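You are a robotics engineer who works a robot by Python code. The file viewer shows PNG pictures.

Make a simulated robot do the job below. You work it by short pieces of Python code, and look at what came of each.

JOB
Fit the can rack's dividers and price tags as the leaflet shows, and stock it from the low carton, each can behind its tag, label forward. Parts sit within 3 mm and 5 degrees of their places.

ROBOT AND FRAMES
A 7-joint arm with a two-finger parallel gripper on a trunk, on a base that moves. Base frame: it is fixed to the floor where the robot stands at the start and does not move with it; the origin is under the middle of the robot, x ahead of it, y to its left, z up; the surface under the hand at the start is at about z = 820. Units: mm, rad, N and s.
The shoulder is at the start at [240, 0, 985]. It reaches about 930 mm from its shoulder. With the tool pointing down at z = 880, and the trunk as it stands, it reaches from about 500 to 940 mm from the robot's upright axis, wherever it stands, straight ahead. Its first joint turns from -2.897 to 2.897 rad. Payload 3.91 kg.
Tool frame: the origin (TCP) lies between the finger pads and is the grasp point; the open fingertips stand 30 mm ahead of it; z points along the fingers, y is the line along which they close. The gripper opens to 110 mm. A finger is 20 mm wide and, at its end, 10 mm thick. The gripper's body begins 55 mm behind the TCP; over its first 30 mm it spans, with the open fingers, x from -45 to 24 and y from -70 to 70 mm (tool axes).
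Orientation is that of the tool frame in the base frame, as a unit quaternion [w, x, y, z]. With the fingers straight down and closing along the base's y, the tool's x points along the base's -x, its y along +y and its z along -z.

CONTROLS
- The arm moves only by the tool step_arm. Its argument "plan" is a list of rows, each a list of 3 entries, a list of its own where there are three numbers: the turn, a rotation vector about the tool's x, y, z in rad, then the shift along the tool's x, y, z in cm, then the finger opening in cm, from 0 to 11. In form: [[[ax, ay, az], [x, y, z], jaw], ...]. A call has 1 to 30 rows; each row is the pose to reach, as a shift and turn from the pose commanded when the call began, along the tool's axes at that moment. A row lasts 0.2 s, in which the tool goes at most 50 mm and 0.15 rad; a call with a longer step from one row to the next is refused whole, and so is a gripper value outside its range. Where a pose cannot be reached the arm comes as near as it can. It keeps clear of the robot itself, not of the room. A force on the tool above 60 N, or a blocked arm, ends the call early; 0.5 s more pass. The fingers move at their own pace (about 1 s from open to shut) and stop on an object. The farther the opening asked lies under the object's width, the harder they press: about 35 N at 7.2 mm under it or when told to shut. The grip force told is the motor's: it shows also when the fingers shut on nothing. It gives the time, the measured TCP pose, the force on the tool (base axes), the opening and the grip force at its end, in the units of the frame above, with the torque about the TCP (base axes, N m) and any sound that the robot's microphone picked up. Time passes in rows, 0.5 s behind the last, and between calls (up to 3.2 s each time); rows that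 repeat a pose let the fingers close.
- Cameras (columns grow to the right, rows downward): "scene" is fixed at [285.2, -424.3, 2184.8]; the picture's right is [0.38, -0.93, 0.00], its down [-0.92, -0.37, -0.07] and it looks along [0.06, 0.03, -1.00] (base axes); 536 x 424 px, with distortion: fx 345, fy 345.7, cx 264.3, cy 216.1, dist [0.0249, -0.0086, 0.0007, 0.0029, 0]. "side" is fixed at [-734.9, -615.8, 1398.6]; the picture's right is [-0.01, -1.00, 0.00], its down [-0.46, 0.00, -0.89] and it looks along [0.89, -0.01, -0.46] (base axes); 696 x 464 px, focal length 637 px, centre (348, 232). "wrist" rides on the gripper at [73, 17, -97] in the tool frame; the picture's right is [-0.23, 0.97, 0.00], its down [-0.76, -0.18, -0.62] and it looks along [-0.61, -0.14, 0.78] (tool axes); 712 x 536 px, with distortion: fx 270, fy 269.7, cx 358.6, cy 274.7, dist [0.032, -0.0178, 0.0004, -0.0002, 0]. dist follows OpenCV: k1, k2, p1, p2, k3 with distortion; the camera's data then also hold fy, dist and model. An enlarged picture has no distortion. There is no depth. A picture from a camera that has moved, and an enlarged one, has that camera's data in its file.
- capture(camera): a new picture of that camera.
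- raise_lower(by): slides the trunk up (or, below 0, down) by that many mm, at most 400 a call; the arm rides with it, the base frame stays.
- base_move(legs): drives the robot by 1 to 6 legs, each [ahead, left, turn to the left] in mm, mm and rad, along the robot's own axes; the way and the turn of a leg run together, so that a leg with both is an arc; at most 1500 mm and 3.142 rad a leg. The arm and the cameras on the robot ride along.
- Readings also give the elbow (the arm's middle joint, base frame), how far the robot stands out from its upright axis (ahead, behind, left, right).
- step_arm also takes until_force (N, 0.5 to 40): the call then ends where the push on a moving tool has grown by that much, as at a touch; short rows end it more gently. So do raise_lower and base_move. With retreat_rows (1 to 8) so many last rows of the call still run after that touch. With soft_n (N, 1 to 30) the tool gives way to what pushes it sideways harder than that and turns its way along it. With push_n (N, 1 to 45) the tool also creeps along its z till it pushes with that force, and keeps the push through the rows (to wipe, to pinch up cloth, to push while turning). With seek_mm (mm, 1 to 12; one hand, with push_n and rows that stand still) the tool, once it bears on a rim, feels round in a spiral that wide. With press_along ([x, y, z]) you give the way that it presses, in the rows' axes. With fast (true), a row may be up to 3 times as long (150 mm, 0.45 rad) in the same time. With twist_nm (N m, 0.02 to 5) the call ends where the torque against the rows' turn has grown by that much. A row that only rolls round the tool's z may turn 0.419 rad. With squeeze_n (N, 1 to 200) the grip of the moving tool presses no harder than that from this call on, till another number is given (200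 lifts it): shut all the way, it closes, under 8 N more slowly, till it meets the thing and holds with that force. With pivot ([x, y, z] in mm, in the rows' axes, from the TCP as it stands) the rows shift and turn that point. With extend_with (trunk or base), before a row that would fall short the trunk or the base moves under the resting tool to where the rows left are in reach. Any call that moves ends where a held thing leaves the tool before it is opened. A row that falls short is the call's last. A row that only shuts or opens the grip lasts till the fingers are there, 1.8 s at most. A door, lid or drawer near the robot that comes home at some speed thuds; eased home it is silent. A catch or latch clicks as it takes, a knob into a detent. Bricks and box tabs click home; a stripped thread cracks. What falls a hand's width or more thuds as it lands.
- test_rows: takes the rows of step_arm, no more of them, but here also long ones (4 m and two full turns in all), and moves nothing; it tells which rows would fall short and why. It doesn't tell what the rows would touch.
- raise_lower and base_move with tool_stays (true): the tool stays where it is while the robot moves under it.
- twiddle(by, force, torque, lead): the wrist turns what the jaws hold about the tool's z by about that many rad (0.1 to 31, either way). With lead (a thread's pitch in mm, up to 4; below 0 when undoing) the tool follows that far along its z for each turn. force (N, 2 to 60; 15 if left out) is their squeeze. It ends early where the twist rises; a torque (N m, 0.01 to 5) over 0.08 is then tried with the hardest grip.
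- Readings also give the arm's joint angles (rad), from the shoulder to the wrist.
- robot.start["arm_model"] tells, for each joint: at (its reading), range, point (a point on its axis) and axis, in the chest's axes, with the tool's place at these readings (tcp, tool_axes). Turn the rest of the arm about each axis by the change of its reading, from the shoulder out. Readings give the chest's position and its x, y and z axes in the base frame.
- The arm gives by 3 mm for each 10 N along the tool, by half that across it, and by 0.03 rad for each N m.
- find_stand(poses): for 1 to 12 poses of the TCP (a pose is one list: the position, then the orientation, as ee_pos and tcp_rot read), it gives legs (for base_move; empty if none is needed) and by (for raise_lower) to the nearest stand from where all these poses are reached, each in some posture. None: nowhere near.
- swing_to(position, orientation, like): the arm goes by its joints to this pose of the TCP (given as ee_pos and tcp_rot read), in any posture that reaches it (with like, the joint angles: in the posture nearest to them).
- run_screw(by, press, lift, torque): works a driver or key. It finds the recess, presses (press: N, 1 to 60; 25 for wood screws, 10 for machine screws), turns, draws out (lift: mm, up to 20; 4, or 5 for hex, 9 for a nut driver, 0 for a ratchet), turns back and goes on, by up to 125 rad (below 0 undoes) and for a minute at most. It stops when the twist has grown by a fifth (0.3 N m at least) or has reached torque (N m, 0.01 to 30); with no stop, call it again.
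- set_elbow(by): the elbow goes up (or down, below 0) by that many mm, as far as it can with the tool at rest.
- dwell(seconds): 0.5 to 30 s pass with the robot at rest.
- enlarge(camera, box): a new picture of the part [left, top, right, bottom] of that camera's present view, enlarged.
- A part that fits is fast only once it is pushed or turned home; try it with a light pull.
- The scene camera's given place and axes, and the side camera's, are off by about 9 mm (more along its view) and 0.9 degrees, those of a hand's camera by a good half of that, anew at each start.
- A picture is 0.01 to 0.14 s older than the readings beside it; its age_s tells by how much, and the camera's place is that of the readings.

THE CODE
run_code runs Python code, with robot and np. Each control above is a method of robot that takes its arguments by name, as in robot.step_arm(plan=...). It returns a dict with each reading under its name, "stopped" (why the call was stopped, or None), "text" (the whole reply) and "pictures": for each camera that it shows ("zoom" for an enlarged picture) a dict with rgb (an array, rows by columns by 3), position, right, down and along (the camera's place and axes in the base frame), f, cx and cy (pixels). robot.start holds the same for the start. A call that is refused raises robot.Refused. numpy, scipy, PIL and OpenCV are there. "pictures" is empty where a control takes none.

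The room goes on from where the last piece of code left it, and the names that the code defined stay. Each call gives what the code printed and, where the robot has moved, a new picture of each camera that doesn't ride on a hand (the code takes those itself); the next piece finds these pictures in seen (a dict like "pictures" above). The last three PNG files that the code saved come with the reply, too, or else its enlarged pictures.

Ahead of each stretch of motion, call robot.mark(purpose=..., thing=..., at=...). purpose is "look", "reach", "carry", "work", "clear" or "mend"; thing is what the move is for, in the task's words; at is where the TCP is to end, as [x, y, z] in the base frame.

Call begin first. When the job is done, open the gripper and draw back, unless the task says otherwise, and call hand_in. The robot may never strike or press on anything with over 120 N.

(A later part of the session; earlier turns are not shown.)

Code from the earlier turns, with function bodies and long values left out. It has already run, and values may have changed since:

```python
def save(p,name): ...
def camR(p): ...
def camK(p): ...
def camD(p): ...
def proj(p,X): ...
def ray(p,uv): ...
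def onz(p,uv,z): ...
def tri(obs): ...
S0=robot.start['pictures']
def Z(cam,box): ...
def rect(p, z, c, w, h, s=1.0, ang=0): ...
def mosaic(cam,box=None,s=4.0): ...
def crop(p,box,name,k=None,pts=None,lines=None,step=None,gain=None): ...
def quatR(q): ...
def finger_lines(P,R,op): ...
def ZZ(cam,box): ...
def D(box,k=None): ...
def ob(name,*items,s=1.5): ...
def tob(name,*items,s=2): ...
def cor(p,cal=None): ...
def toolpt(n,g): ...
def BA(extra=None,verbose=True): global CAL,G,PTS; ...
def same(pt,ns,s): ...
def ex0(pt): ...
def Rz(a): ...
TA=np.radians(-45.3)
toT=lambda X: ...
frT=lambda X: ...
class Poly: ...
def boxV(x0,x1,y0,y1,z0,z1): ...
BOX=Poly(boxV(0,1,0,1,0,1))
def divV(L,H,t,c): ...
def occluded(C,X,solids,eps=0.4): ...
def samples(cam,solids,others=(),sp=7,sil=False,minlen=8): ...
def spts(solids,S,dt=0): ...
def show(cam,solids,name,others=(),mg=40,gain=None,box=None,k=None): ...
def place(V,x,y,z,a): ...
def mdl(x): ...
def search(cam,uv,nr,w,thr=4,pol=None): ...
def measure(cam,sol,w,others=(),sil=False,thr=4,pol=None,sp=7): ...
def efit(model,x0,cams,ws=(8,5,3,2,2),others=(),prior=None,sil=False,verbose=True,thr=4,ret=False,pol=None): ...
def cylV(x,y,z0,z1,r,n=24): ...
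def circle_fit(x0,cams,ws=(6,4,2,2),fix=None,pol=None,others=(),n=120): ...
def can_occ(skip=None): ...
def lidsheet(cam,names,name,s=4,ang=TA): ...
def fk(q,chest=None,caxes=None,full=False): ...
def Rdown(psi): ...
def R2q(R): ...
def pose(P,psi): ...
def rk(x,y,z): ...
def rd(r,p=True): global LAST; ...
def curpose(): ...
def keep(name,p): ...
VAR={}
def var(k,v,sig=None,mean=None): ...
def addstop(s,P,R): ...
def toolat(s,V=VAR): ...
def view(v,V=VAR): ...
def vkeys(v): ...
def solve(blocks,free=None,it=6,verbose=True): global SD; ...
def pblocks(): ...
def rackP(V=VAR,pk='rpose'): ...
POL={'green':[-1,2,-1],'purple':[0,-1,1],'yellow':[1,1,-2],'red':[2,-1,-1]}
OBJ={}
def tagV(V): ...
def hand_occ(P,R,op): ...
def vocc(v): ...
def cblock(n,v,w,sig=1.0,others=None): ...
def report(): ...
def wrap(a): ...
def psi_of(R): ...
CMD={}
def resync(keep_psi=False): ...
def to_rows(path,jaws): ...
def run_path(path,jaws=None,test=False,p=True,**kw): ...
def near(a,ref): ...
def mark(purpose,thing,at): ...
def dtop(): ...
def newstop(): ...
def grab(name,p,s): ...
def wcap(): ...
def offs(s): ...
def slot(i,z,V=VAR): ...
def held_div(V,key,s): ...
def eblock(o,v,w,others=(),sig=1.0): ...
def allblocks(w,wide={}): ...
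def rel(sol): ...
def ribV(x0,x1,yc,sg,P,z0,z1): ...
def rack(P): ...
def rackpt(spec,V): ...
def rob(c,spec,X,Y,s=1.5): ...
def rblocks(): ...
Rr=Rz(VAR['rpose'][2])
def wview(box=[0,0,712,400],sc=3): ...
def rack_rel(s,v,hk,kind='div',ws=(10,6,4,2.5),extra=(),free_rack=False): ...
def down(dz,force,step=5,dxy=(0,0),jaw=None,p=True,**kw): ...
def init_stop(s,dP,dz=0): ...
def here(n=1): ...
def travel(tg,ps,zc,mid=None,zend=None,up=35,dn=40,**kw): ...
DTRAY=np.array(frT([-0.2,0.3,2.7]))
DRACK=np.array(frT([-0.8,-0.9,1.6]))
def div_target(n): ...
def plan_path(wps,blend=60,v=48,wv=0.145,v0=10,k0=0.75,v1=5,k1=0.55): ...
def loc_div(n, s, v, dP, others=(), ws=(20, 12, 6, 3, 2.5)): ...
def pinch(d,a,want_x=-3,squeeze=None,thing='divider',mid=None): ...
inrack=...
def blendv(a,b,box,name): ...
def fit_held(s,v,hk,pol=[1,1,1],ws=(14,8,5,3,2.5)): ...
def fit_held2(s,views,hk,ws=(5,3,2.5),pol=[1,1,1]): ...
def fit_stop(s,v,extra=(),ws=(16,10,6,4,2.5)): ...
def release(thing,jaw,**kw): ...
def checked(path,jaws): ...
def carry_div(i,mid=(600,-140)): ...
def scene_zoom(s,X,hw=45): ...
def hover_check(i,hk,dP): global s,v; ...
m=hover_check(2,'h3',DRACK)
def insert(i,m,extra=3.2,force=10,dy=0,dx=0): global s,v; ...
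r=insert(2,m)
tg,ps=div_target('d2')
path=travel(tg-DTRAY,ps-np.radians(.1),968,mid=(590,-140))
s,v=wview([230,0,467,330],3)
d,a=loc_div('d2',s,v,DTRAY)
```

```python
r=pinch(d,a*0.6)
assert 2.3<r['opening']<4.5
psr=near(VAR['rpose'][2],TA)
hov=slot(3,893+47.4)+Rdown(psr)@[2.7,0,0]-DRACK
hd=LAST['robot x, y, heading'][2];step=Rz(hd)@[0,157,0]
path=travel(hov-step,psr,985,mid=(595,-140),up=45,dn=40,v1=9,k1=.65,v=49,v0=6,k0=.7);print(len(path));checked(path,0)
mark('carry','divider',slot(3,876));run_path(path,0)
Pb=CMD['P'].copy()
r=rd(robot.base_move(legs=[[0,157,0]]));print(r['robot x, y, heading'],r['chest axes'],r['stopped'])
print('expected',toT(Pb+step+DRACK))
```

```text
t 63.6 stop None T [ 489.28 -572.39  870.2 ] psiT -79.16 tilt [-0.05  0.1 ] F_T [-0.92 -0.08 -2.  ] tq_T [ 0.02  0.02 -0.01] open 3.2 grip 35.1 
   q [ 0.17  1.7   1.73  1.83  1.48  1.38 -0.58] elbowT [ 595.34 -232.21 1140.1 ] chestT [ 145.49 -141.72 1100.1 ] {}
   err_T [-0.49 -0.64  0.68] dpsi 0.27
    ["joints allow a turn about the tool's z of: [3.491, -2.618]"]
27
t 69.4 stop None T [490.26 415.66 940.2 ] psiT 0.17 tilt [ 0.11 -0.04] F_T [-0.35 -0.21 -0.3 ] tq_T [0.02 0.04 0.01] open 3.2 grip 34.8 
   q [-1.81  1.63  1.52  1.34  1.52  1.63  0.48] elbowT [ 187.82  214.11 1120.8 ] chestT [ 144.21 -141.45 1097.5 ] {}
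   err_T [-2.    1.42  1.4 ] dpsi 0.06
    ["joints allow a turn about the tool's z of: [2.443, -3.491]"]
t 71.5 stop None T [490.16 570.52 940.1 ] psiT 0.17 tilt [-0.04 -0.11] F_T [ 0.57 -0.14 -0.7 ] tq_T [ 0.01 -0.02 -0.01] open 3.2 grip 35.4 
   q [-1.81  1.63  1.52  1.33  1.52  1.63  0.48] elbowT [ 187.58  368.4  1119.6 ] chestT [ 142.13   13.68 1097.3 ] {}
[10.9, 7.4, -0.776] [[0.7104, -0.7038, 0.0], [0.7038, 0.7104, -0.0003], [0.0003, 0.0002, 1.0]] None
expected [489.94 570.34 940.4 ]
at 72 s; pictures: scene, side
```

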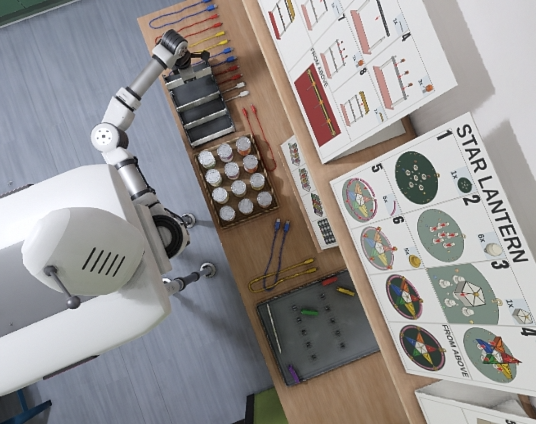

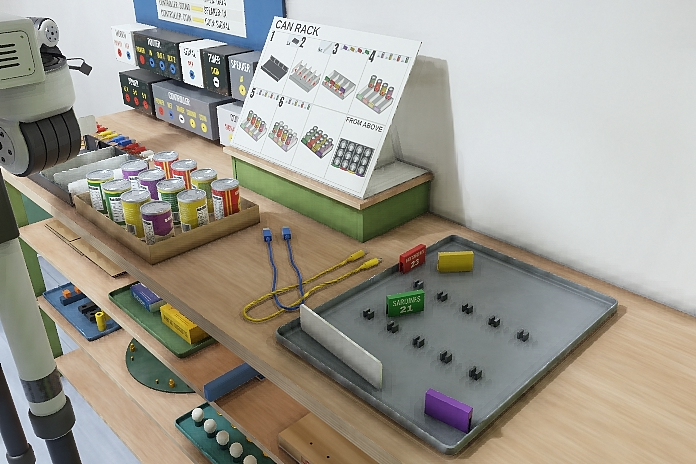

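```python
CMD['P']=Pb+frT([-0.8,155.3,0])
m=hover_check(3,'h4',DRACK)
```

```text
cam-ee_T [ 0.16 -2.82 -0.21] drot [-0.04 -0.13  0.11] fk-ee_T [-3.01  0.32  0.39]
held [-2.54  0.07  2.29] [-0.02 -1.01 -0.06] sd [0.13 0.15 0.7 ] [0.11 0.21 0.06]
front bottom [-86.04  72.67 895.78] back bottom [ 86.05  73.04 892.42] front top [-85.18  72.73 939.8 ] back top [ 86.91  73.09 936.43] centre x 0.4381119324093561
true-cmd [-1.13 -1.89  0.37] rot [-0.01  0.01  0.01]
held [-2.53  0.07  2.29] [-0.02 -1.02 -0.06] sd [0.13 0.15 0.7 ] [0.11 0.21 0.06]
front bottom [-86.36  71.66 894.55] back bottom [ 85.73  72.05 891.18] front top [-85.5   71.73 938.56] back top [ 86.59  72.11 935.19] centre x 0.1118641896407695
slot y 74.67491094438338
at 72 s; pictures: z1.png, z2.png, z3.png
```

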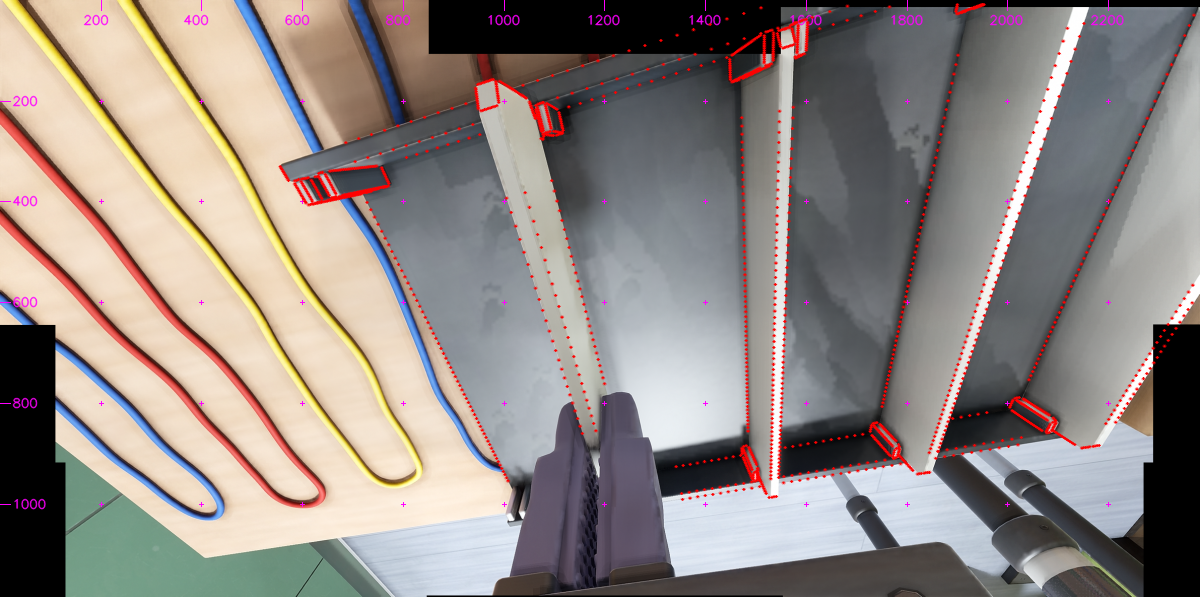

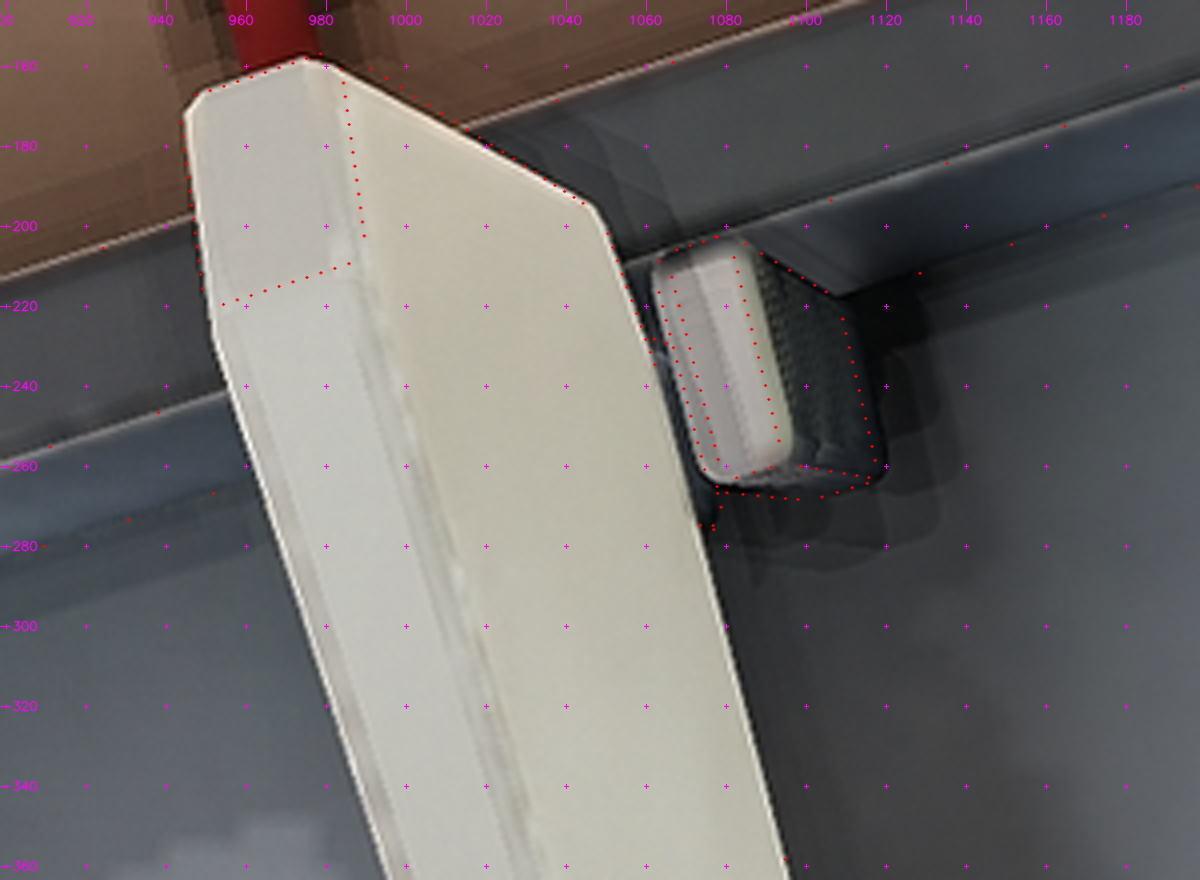

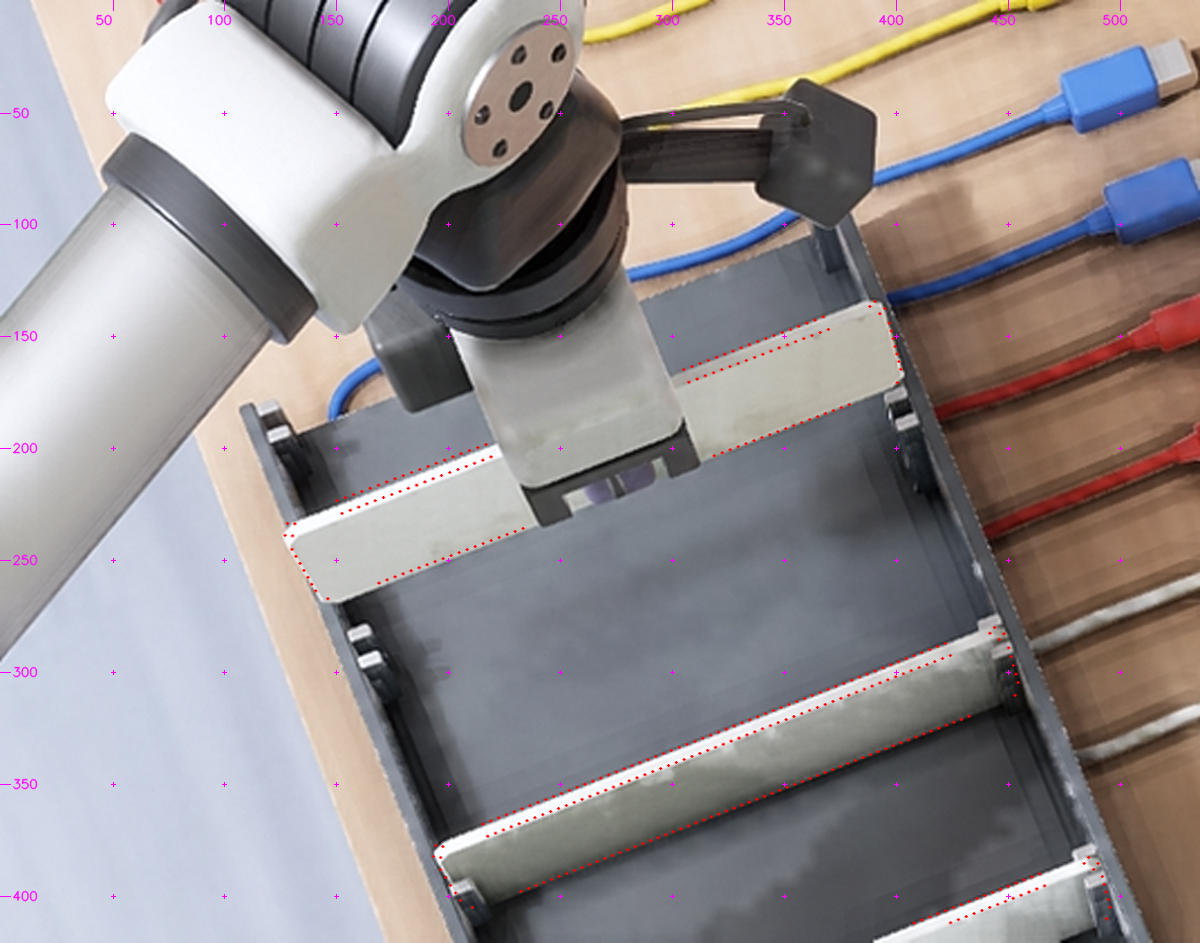

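```python
r=insert(3,m,dy=-0.15,extra=3.4)
```

```text
corr -0.1118641896407695 2.6675417410394346 -0.09027559897257167 67.11157213100765
t 74.6 stop None T [489.08 572.99 875.7 ] psiT 0.17 tilt [0. 0.] F_T [ 0.64 -0.49  5.4 ] tq_T [-0.02 -0.15  0.01] open 3.2 grip 35.0 
   q [-1.81  1.55  1.59  1.33  1.59  1.55  0.49] elbowT [ 189.76  369.61 1090.2 ] chestT [ 141.99   13.54 1097.4 ] {}
   err_T [-2.26  0.78  4.01] dpsi 0.15
    ["joints allow a turn about the tool's z of: [2.443, -3.491]"]
   cam-ee_T [-0.25 -0.86  0.63] drot [ 0.08 -0.22  0.05] fk-ee_T [-1.76  0.63  0.4 ]
true-cmd [-1.55 -1.5   3.57] rot [0.15 0.04 0.02]
TCP z 875.2632656880743
at 75 s; pictures: scene, side, z1.png, z2.png
```

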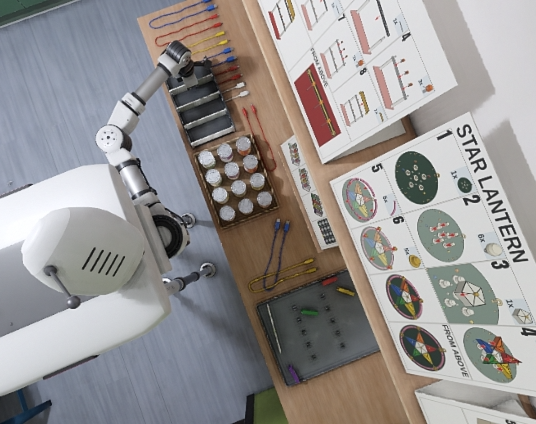

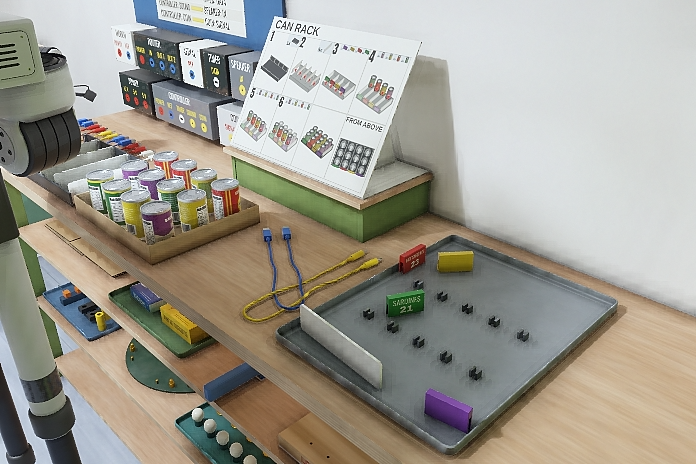

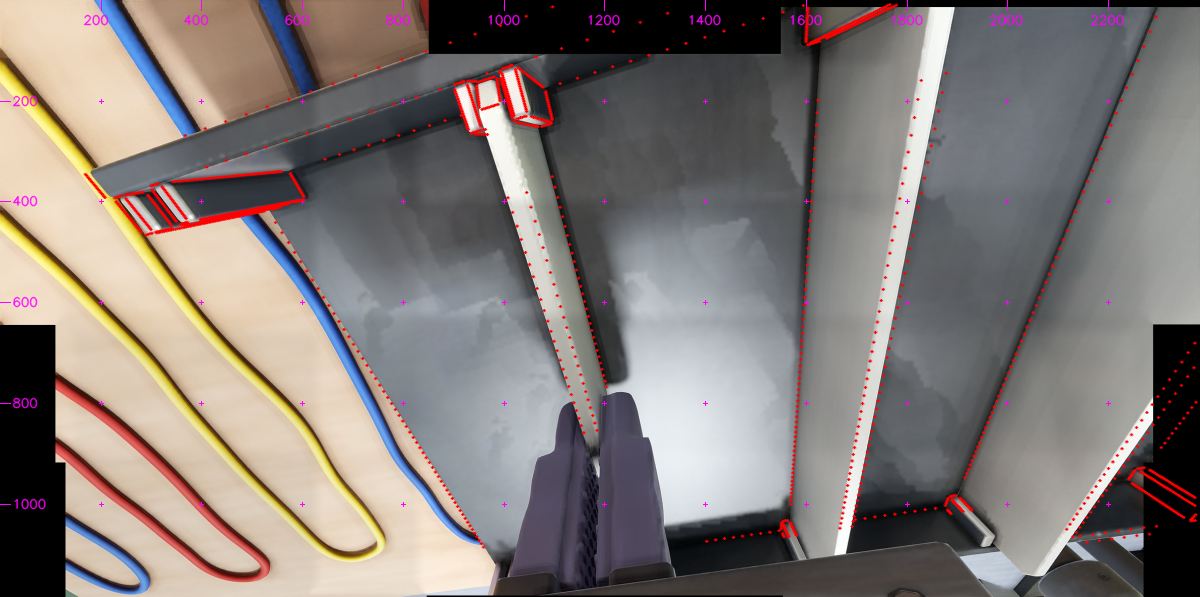

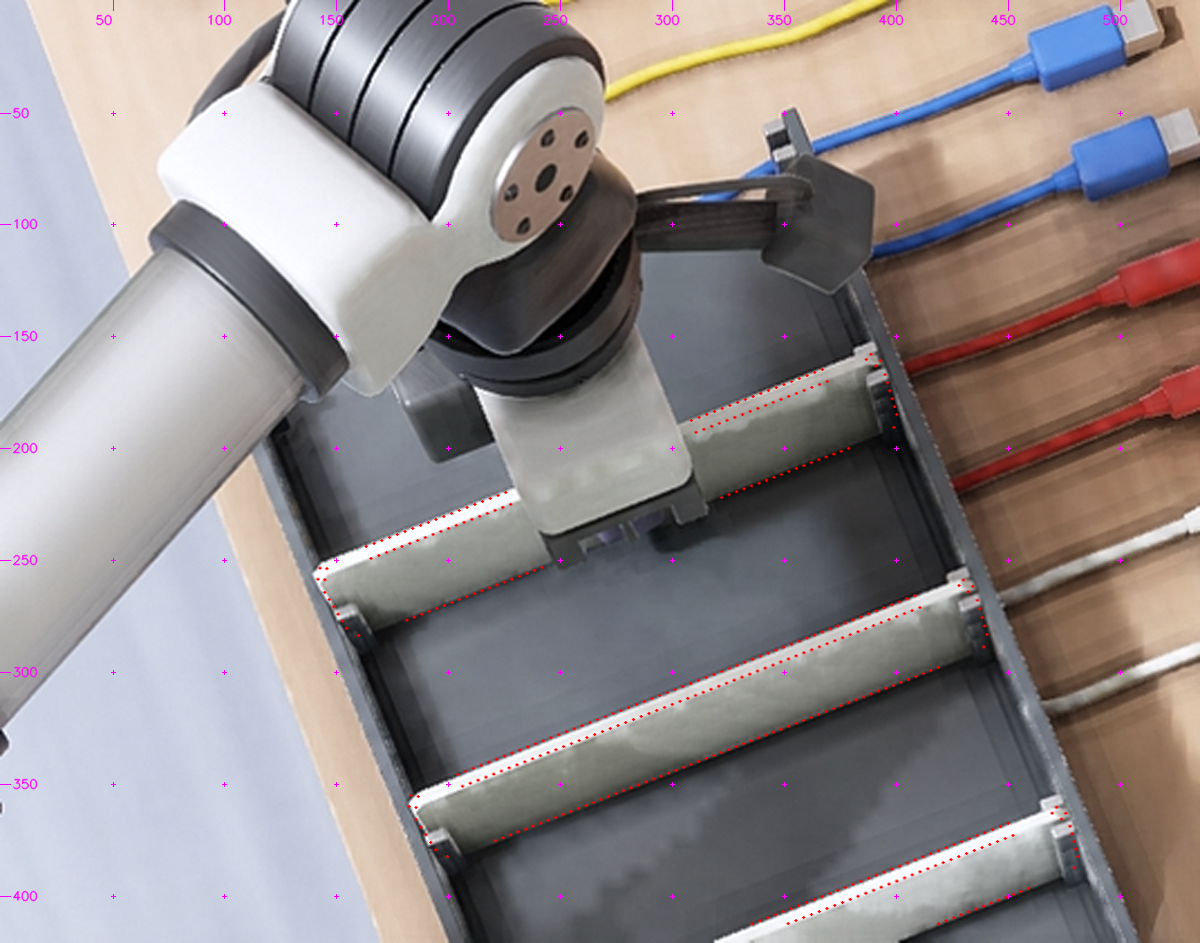

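```python
DRACK=frT([-1.2,-1.7,0.8]);DTRAY=frT([-0.3,0.0,2.0])
tg,ps=div_target('d1')
path=travel(tg-DTRAY,ps-np.radians(.1),968,mid=(600,14));print(len(path),toT(path[:,:3])[:,0].max());checked(path,20)
release('divider',20)
mark('reach','divider',tg)
run_path(path,np.interp(np.arange(len(path)),[2,6],[20,26]))
s,v=wview([230,0,467,330],3)
d,a=loc_div('d1',s,v,DTRAY)
```

```text
29 568.6388070581831
    ['mean force: [0.08, 0.08, -0.04]', "joints allow a turn about the tool's z of: [2.443, -3.491]"]
t 82.1 stop None T [ 430.02 -436.94  869.1 ] psiT -96.53 tilt [ 0.29 -0.14] F_T [-0.21  0.21  0.2 ] tq_T [-0.    0.01  0.04] open 26.1 grip 0.0 
   q [ 0.28  1.72  1.75  1.85  1.48  1.36 -0.41] elbowT [ 577.96 -114.43 1144.2 ] chestT [ 144.89   12.64 1097.6 ] {}
   err_T [-1.12 -0.11 -1.12] dpsi 0.10
    ["joints allow a turn about the tool's z of: [3.316, -2.618]"]
   cam-ee_T [ 1.86 -0.57  1.24] drot [-0.09  0.15 -0.1 ] fk-ee_T [ 1.01 -0.82 -0.2 ]
n [122] med 0.07 divider top centre in tool [-2.49 -0.15  2.57] yaw 0.08088231699819745
at 82 s; pictures: scene, side, z1.png
```

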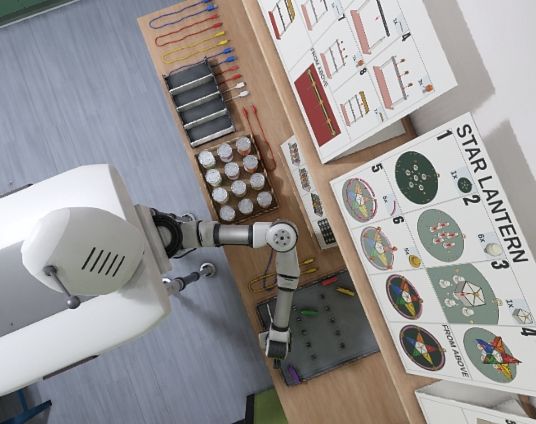

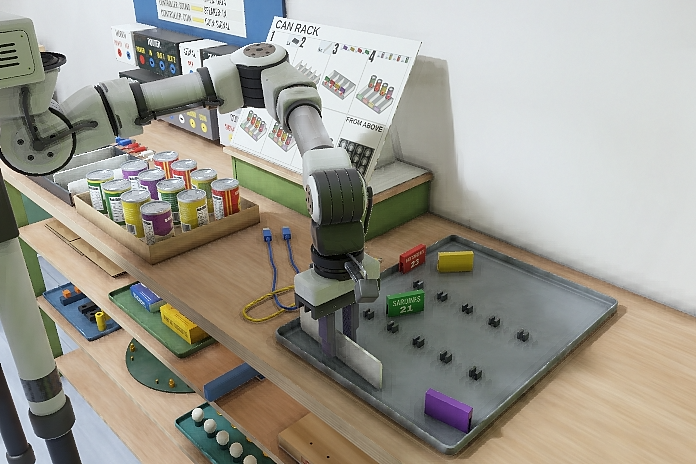

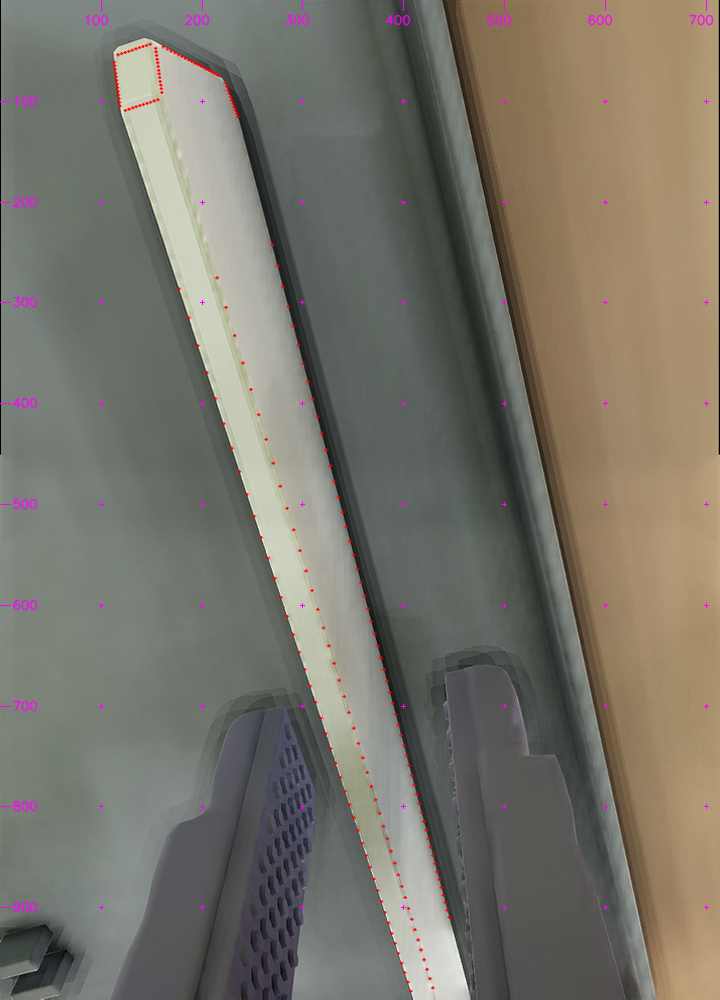

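```python
r=pinch(d,0,want_x=-2.6)
assert 2.3<r['opening']<4.5
carry_div(4,mid=(600,14))
m=hover_check(4,'h5',DRACK)
```

```text
t 83.2 stop None T [ 431.72 -436.79  870.6 ] psiT -96.53 tilt [ 0.29 -0.14] F_T [-0.21 -0.92  0.7 ] tq_T [-0.01 -0.02  0.  ] open 3.1 grip 35.1 
   q [ 0.28  1.72  1.74  1.85  1.48  1.36 -0.41] elbowT [ 579.58 -113.5  1146.4 ] chestT [ 144.96   12.71 1097.6 ] {}
   err_T [0.44 0.16 0.38] dpsi 0.10
    ["joints allow a turn about the tool's z of: [3.316, -2.618]"]
29
t 89.4 stop None T [489.11 648.65 931.1 ] psiT 0.27 tilt [ 0.06 -0.15] F_T [-0.14  0.42  0.1 ] tq_T [0.01 0.04 0.01] open 3.0 grip 34.8 
   q [-1.63  1.61  1.52  0.88  1.58  1.64  0.76] elbowT [ 252.31  376.94 1113.4 ] chestT [ 144.82   12.28 1099.  ] {}
   err_T [-1.89  1.93  1.5 ] dpsi 0.09
    ["joints allow a turn about the tool's z of: [2.094, -3.665]"]
   cam-ee_T [ 0.01 -0.25  1.06] drot [ 0.12  0.03 -0.1 ] fk-ee_T [-0.35 -0.12  0.21]
held [-1.78  0.07  4.73] [ 0.   -0.83 -0.09] sd [0.14 0.15 0.74] [0.1  0.23 0.05]
front bottom [-85.89 148.96 883.13] back bottom [ 86.21 149.71 880.18] front top [-85.14 148.91 927.15] back top [ 86.96 149.67 924.2 ] centre x 0.5358105485509768
true-cmd [-1.72 -0.45  0.94] rot [-0.04 -0.03 -0.03]
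held [-1.78  0.07  4.73] [ 0.01 -0.82 -0.08] sd [0.14 0.15 0.74] [0.1  0.23 0.05]
front bottom [-86.37 150.26 883.19] back bottom [ 85.73 150.91 880.4 ] front top [-85.66 150.21 927.2 ] back top [ 86.44 150.87 924.41] centre x 0.035548255237486615
slot y 149.34982188876677
at 89 s; pictures: scene, side, z1.png, z2.png, z3.png
```

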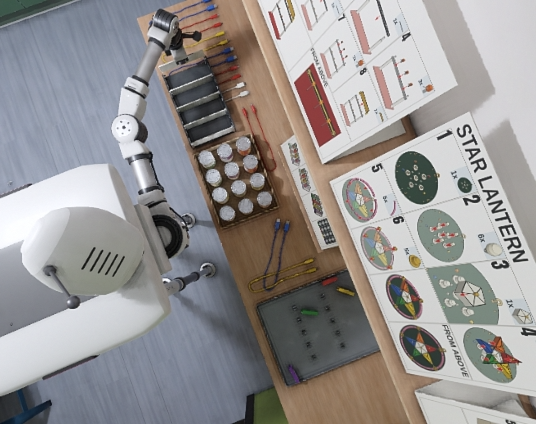

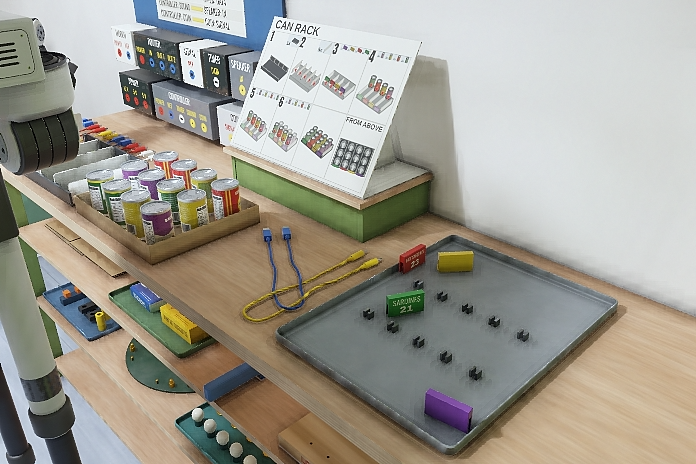

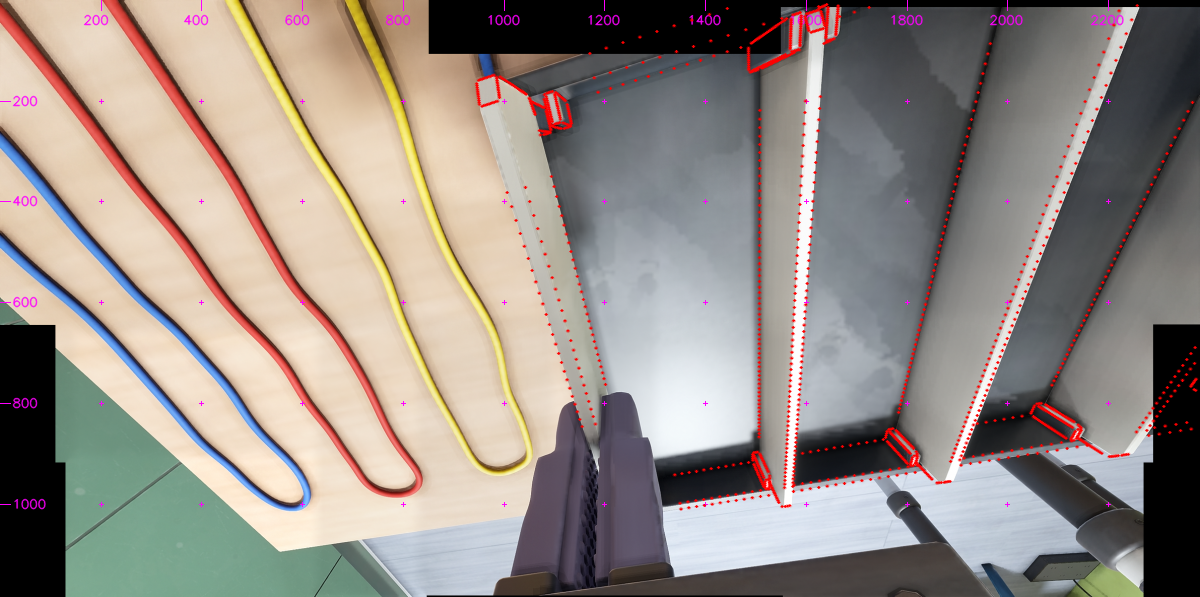

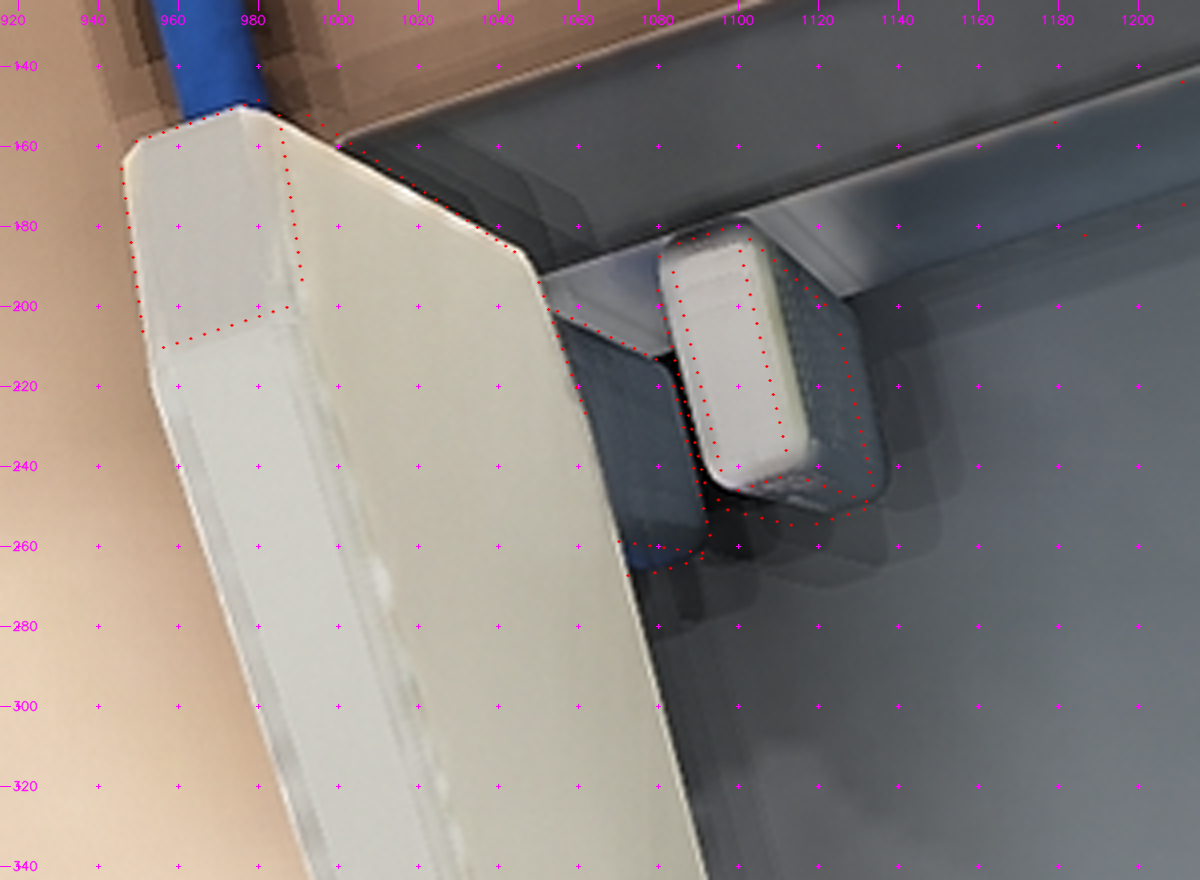

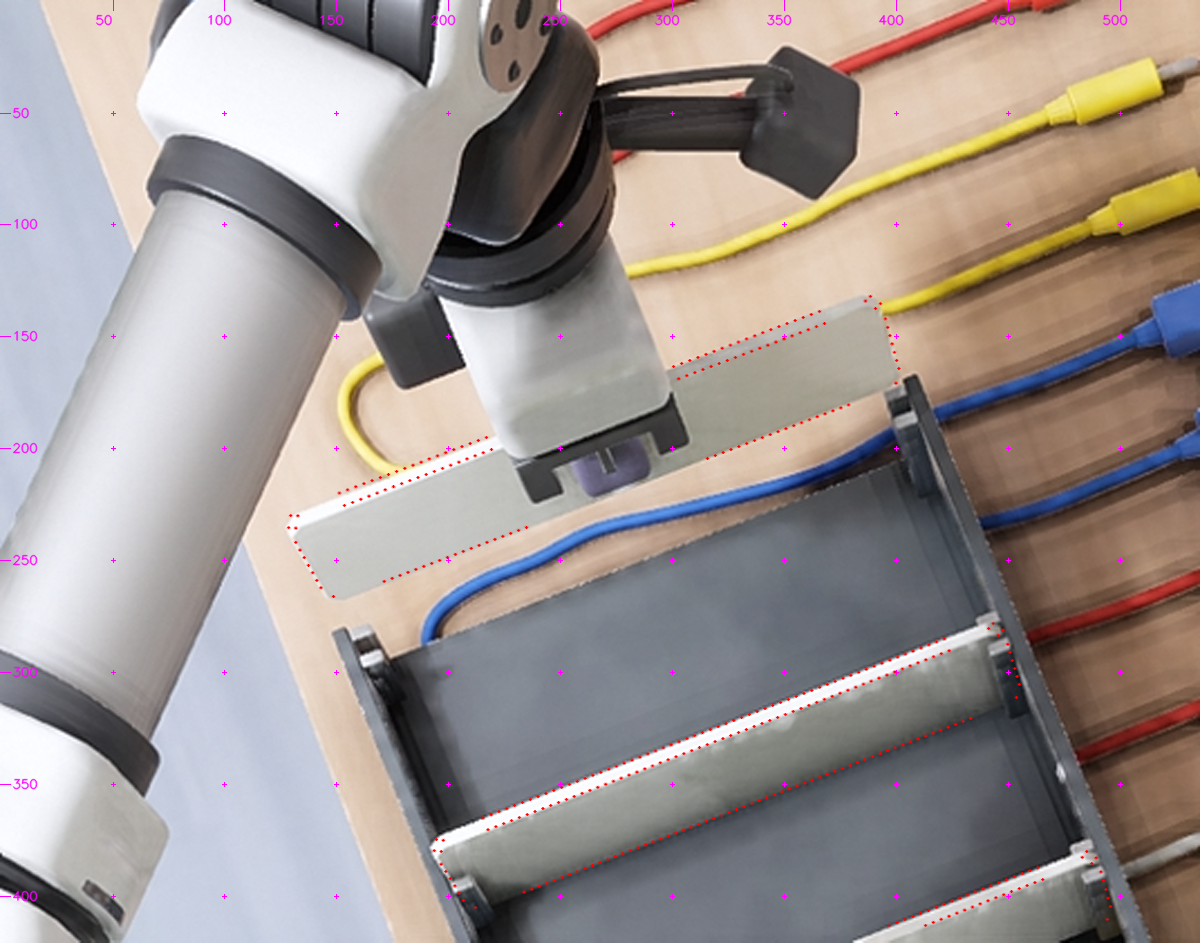

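```python
r=insert(4,m,dy=-0.4,extra=3.4)
# close look at a tag's section, for the next step
crop(view('side0'),[2370,1440,2580,1670],'z3.png',gain=.7);
```

```text
corr -0.035548255237486615 -1.632264646032604 -0.15226012574162334 56.03854326891476
t 92.1 stop None T [487.64 646.74 877.8 ] psiT 0.12 tilt [ 0.32 -0.13] F_T [1.47 3.76 2.9 ] tq_T [ 0.07  0.03 -0.01] open 3.0 grip 35.1 
   q [-1.64  1.54  1.55  0.91  1.61  1.56  0.74] elbowT [ 248.79  373.53 1088.2 ] chestT [ 144.82   12.43 1099.1 ] {}
   err_T [-3.34  1.65  4.24] dpsi 0.09
    ["joints allow a turn about the tool's z of: [2.269, -3.665]"]
   cam-ee_T [ 2.52 -1.05  1.35] drot [-0.03  0.02  0.18] fk-ee_T [ 2.58 -0.82  0.33]
true-cmd [-1.43 -0.91  3.95] rot [0.03 0.06 0.09]
TCP z 877.5111455592773
at 92 s; pictures: scene, side, z1.png, z2.png, z3.png
```

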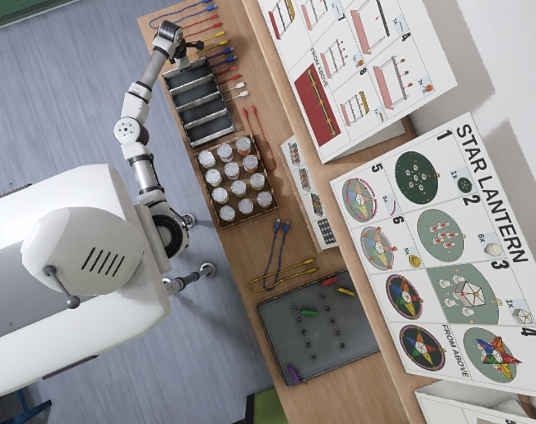

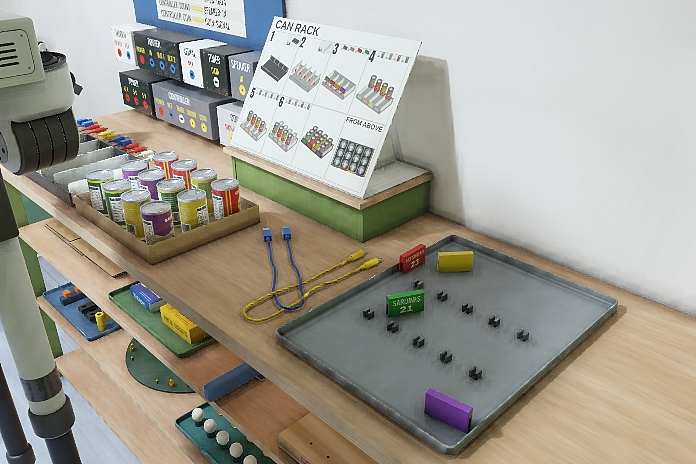

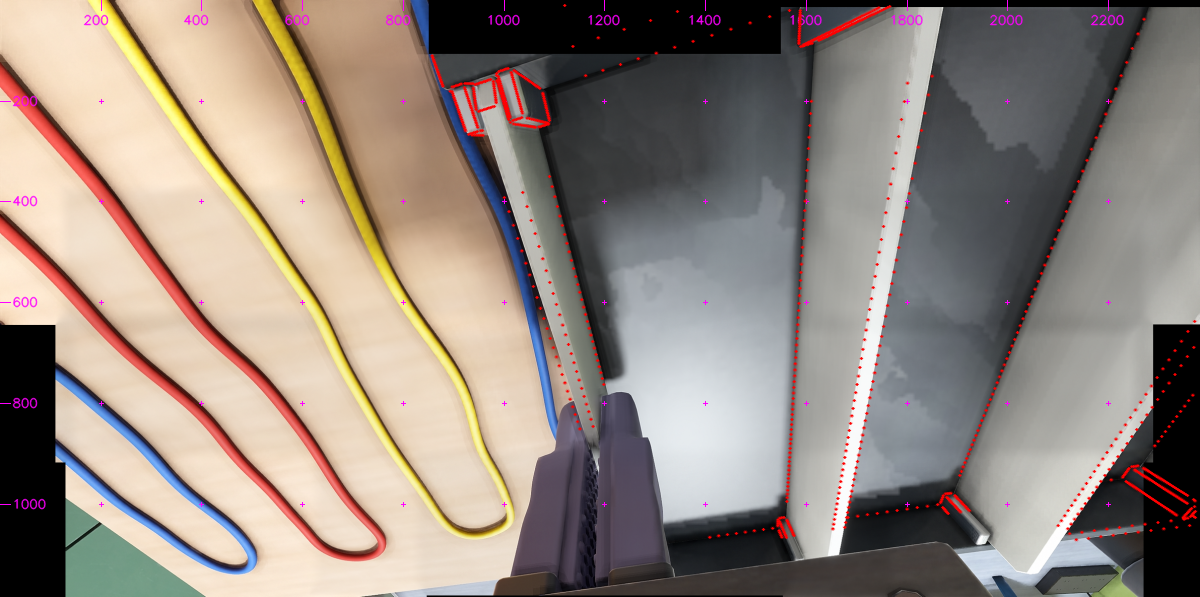

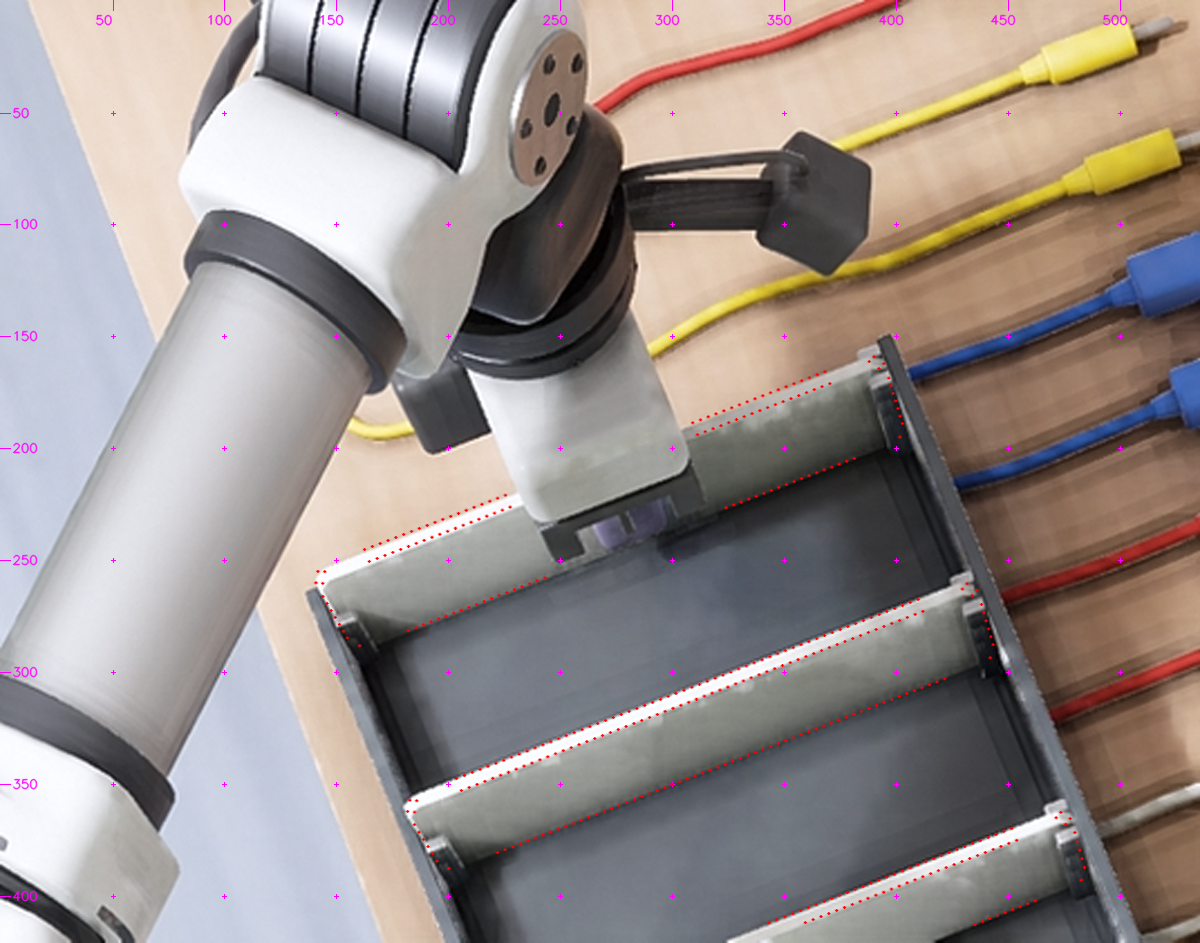

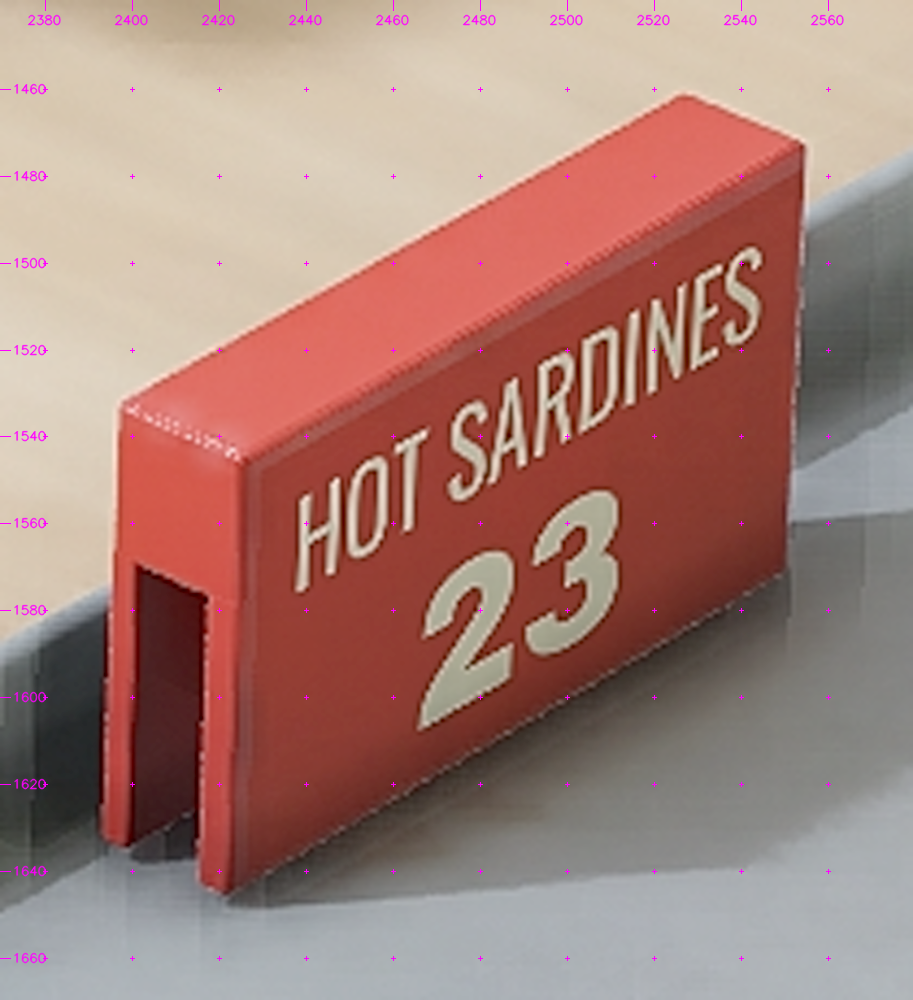

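```python
TEXTN={'green':-117.7,'red':-89.8,'yellow':49.3,'purple':7.8}
def ttop(): return VAR['trayz'][0]+VAR['tdim'][2]
def tag_target(n):
    a=VAR[n][2];ps=TA-0.8+wrap(2*(a-(TA-0.8)))/2;return np.r_[VAR[n][:2],ttop()+12],ps
def loc_tag(n,s,v,dP,ws=(24,14,8,4,2.5)):
    init_stop(s,dP);c=view(v);c['occ']=vocc(v)
    m=lambda x:[(BOX,place(tagV(VAR),x[0],x[1],x[3],x[2]))]
    x=efit(m,np.r_[VAR[n],VAR['trayz'][0]],[c],ws=ws,sil=True,pol=POL[n],prior=[3,3,.02,.7])
    P,R=toolat(s);d=R.T@(np.r_[x[:2],x[3]+VAR['tdim'][2]]-P);a=wrap(2*(x[2]-psi_of(R)))/2
    print('tag top centre in tool',d,'yaw',np.degrees(a));show(c,m(x),'z1.png',box=[0,0,3000,3000]);return d,a
def two_calls(path,jaws,purpose,thing,at,split=None):
    jaws=np.broadcast_to(jaws,len(path));mark(purpose,thing,at)
    checked(path,jaws);return run_path(path,jaws)
tg,ps=tag_target('purple');print(np.degrees(ps-TA))
path=travel(tg-DTRAY,ps,962,mid=(600,14),v=49.5);print(len(path));print(np.c_[toT(path[:,:3]),np.degrees(path[:,3]-TA)][[0,1,2,3,-6,-5,-4,-3,-2,-1]])
```

```text
-82.18733901439805
33
[[ 490.97  645.09  888.19    0.03]
 [ 490.97  645.09  918.85    0.03]
 [ 494.8   622.91  957.01   -1.39]
 [ 503.01  575.38  962.88   -4.46]
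 [ 447.92 -577.38  960.84  -79.39]
 [ 437.83 -616.63  938.1   -81.96]
 [ 436.93 -620.13  905.23  -82.19]
 [ 436.93 -620.13  885.8   -82.19]
 [ 436.93 -620.13  874.52  -82.19]
 [ 436.93 -620.13  867.96  -82.19]]
at 92 s; pictures: none, as the robot has not moved
```

```python
def clear_up(thing,jaw,dz,**kw):
    mark('clear',thing,CMD['P']+DRACK+[0,0,dz])
    path=np.vstack([here(),plan_path([(CMD['P']+[0,0,dz],CMD['psi'])],v0=10,k0=.75,v1=14,k1=.8)])
    return run_path(path,jaw,**kw)
clear_up('divider',20,58)
path=travel(tg-DTRAY,ps,962,mid=(600,14),v=49.5,v0=16,up=30);print(len(path))
jw=np.interp(np.arange(len(path)),[2,6],[20,32]);checked(path,jw)
mark('reach','purple price tag',tg);run_path(path,jw)
s,v=wview([230,60,467,330],3)
d,a=loc_tag('purple',s,v,DTRAY)
```

```text
t 94.2 stop None T [489.98 644.84 932.7 ] psiT 0.12 tilt [ 0.32 -0.13] F_T [-0.36  1.06 -0.2 ] tq_T [ 0.    0.   -0.04] open 19.9 grip 0.1 
   q [-1.64  1.61  1.52  0.92  1.58  1.63  0.73] elbowT [ 248.35  376.35 1115.5 ] chestT [ 144.82   12.28 1099.  ] {}
   err_T [-0.99 -0.25  1.14] dpsi 0.09
    ["joints allow a turn about the tool's z of: [2.269, -3.665]"]
31
Traceback (most recent call last):
  File "code62", line 8, in <module>
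    jw=np.interp(np.arange(len(path)),[2,6],[20,32]);checked(path,jw)
                                                     ~~~~~~~^^^^^^^^^
  File "code51", line 5, in checked
    assert len(path)<=30,len(path)
           ^^^^^^^^^^^^^
AssertionError: 31
at 94 s; pictures: scene, side
```

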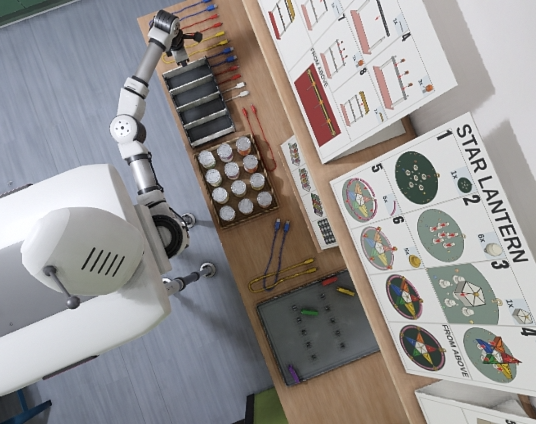

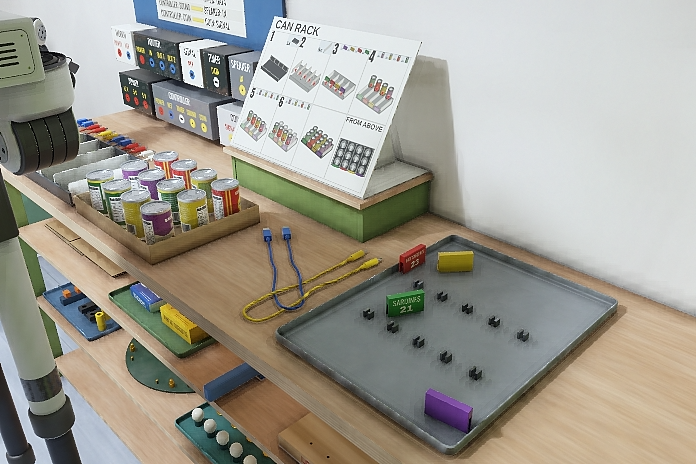

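```python
path=travel(tg-DTRAY,ps,960,mid=(600,14),zend=945,v=49.7,v0=18,up=30,dn=30,v1=6,k1=.6);print(len(path))
jw=np.interp(np.arange(len(path)),[2,6],[20,32]);checked(path,jw)
print(np.c_[toT(path[:,:3]),np.degrees(path[:,3]-TA)][[0,1,2,3,7,-6,-5,-4,-3,-2,-1]])
mark('reach','purple price tag',tg);run_path(path,jw)
s,v=wview([230,60,467,330],3)
d,a=loc_tag('purple',s,v,DTRAY)
```

```text
30
[[ 493.37  631.21  952.61   -0.86]
 [ 501.27  585.45  960.76   -3.81]
 [ 509.73  536.5   961.38   -6.96]
 [ 518.19  487.55  962.    -10.11]
 [ 552.02  291.74  964.48  -22.72]
 [ 458.01 -538.16  947.97  -76.81]
 [ 445.7  -586.03  943.69  -79.95]
 [ 436.99 -619.88  918.41  -82.17]
 [ 436.93 -620.13  891.15  -82.19]
 [ 436.93 -620.13  876.18  -82.19]
 [ 436.93 -620.13  867.96  -82.19]]
t 100.6 stop None T [ 436.21 -618.78  867.2 ] psiT -81.98 tilt [ 0.15 -0.31] F_T [-0.14 -0.14 -0.1 ] tq_T [-0.03  0.03  0.02] open 32.2 grip 0.1 
   q [ 0.78  1.61  1.72  1.02  1.46  1.47 -0.35] elbowT [ 474.5  -261.48 1105.8 ] chestT [ 144.89   12.36 1099.4 ] {}
   err_T [-0.72  1.35 -0.76] dpsi 0.21
    ["joints allow a turn about the tool's z of: [3.316, -2.618]"]
   cam-ee_T [ 0.89 -0.25  1.87] drot [0.02 0.08 0.04] fk-ee_T [ 1.26 -0.76  0.46]
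n [55] med 0.06 tag top centre in tool [ 0.23 -0.14 11.95] yaw 0.0023228836351574657
at 101 s; pictures: scene, side, z1.png
```

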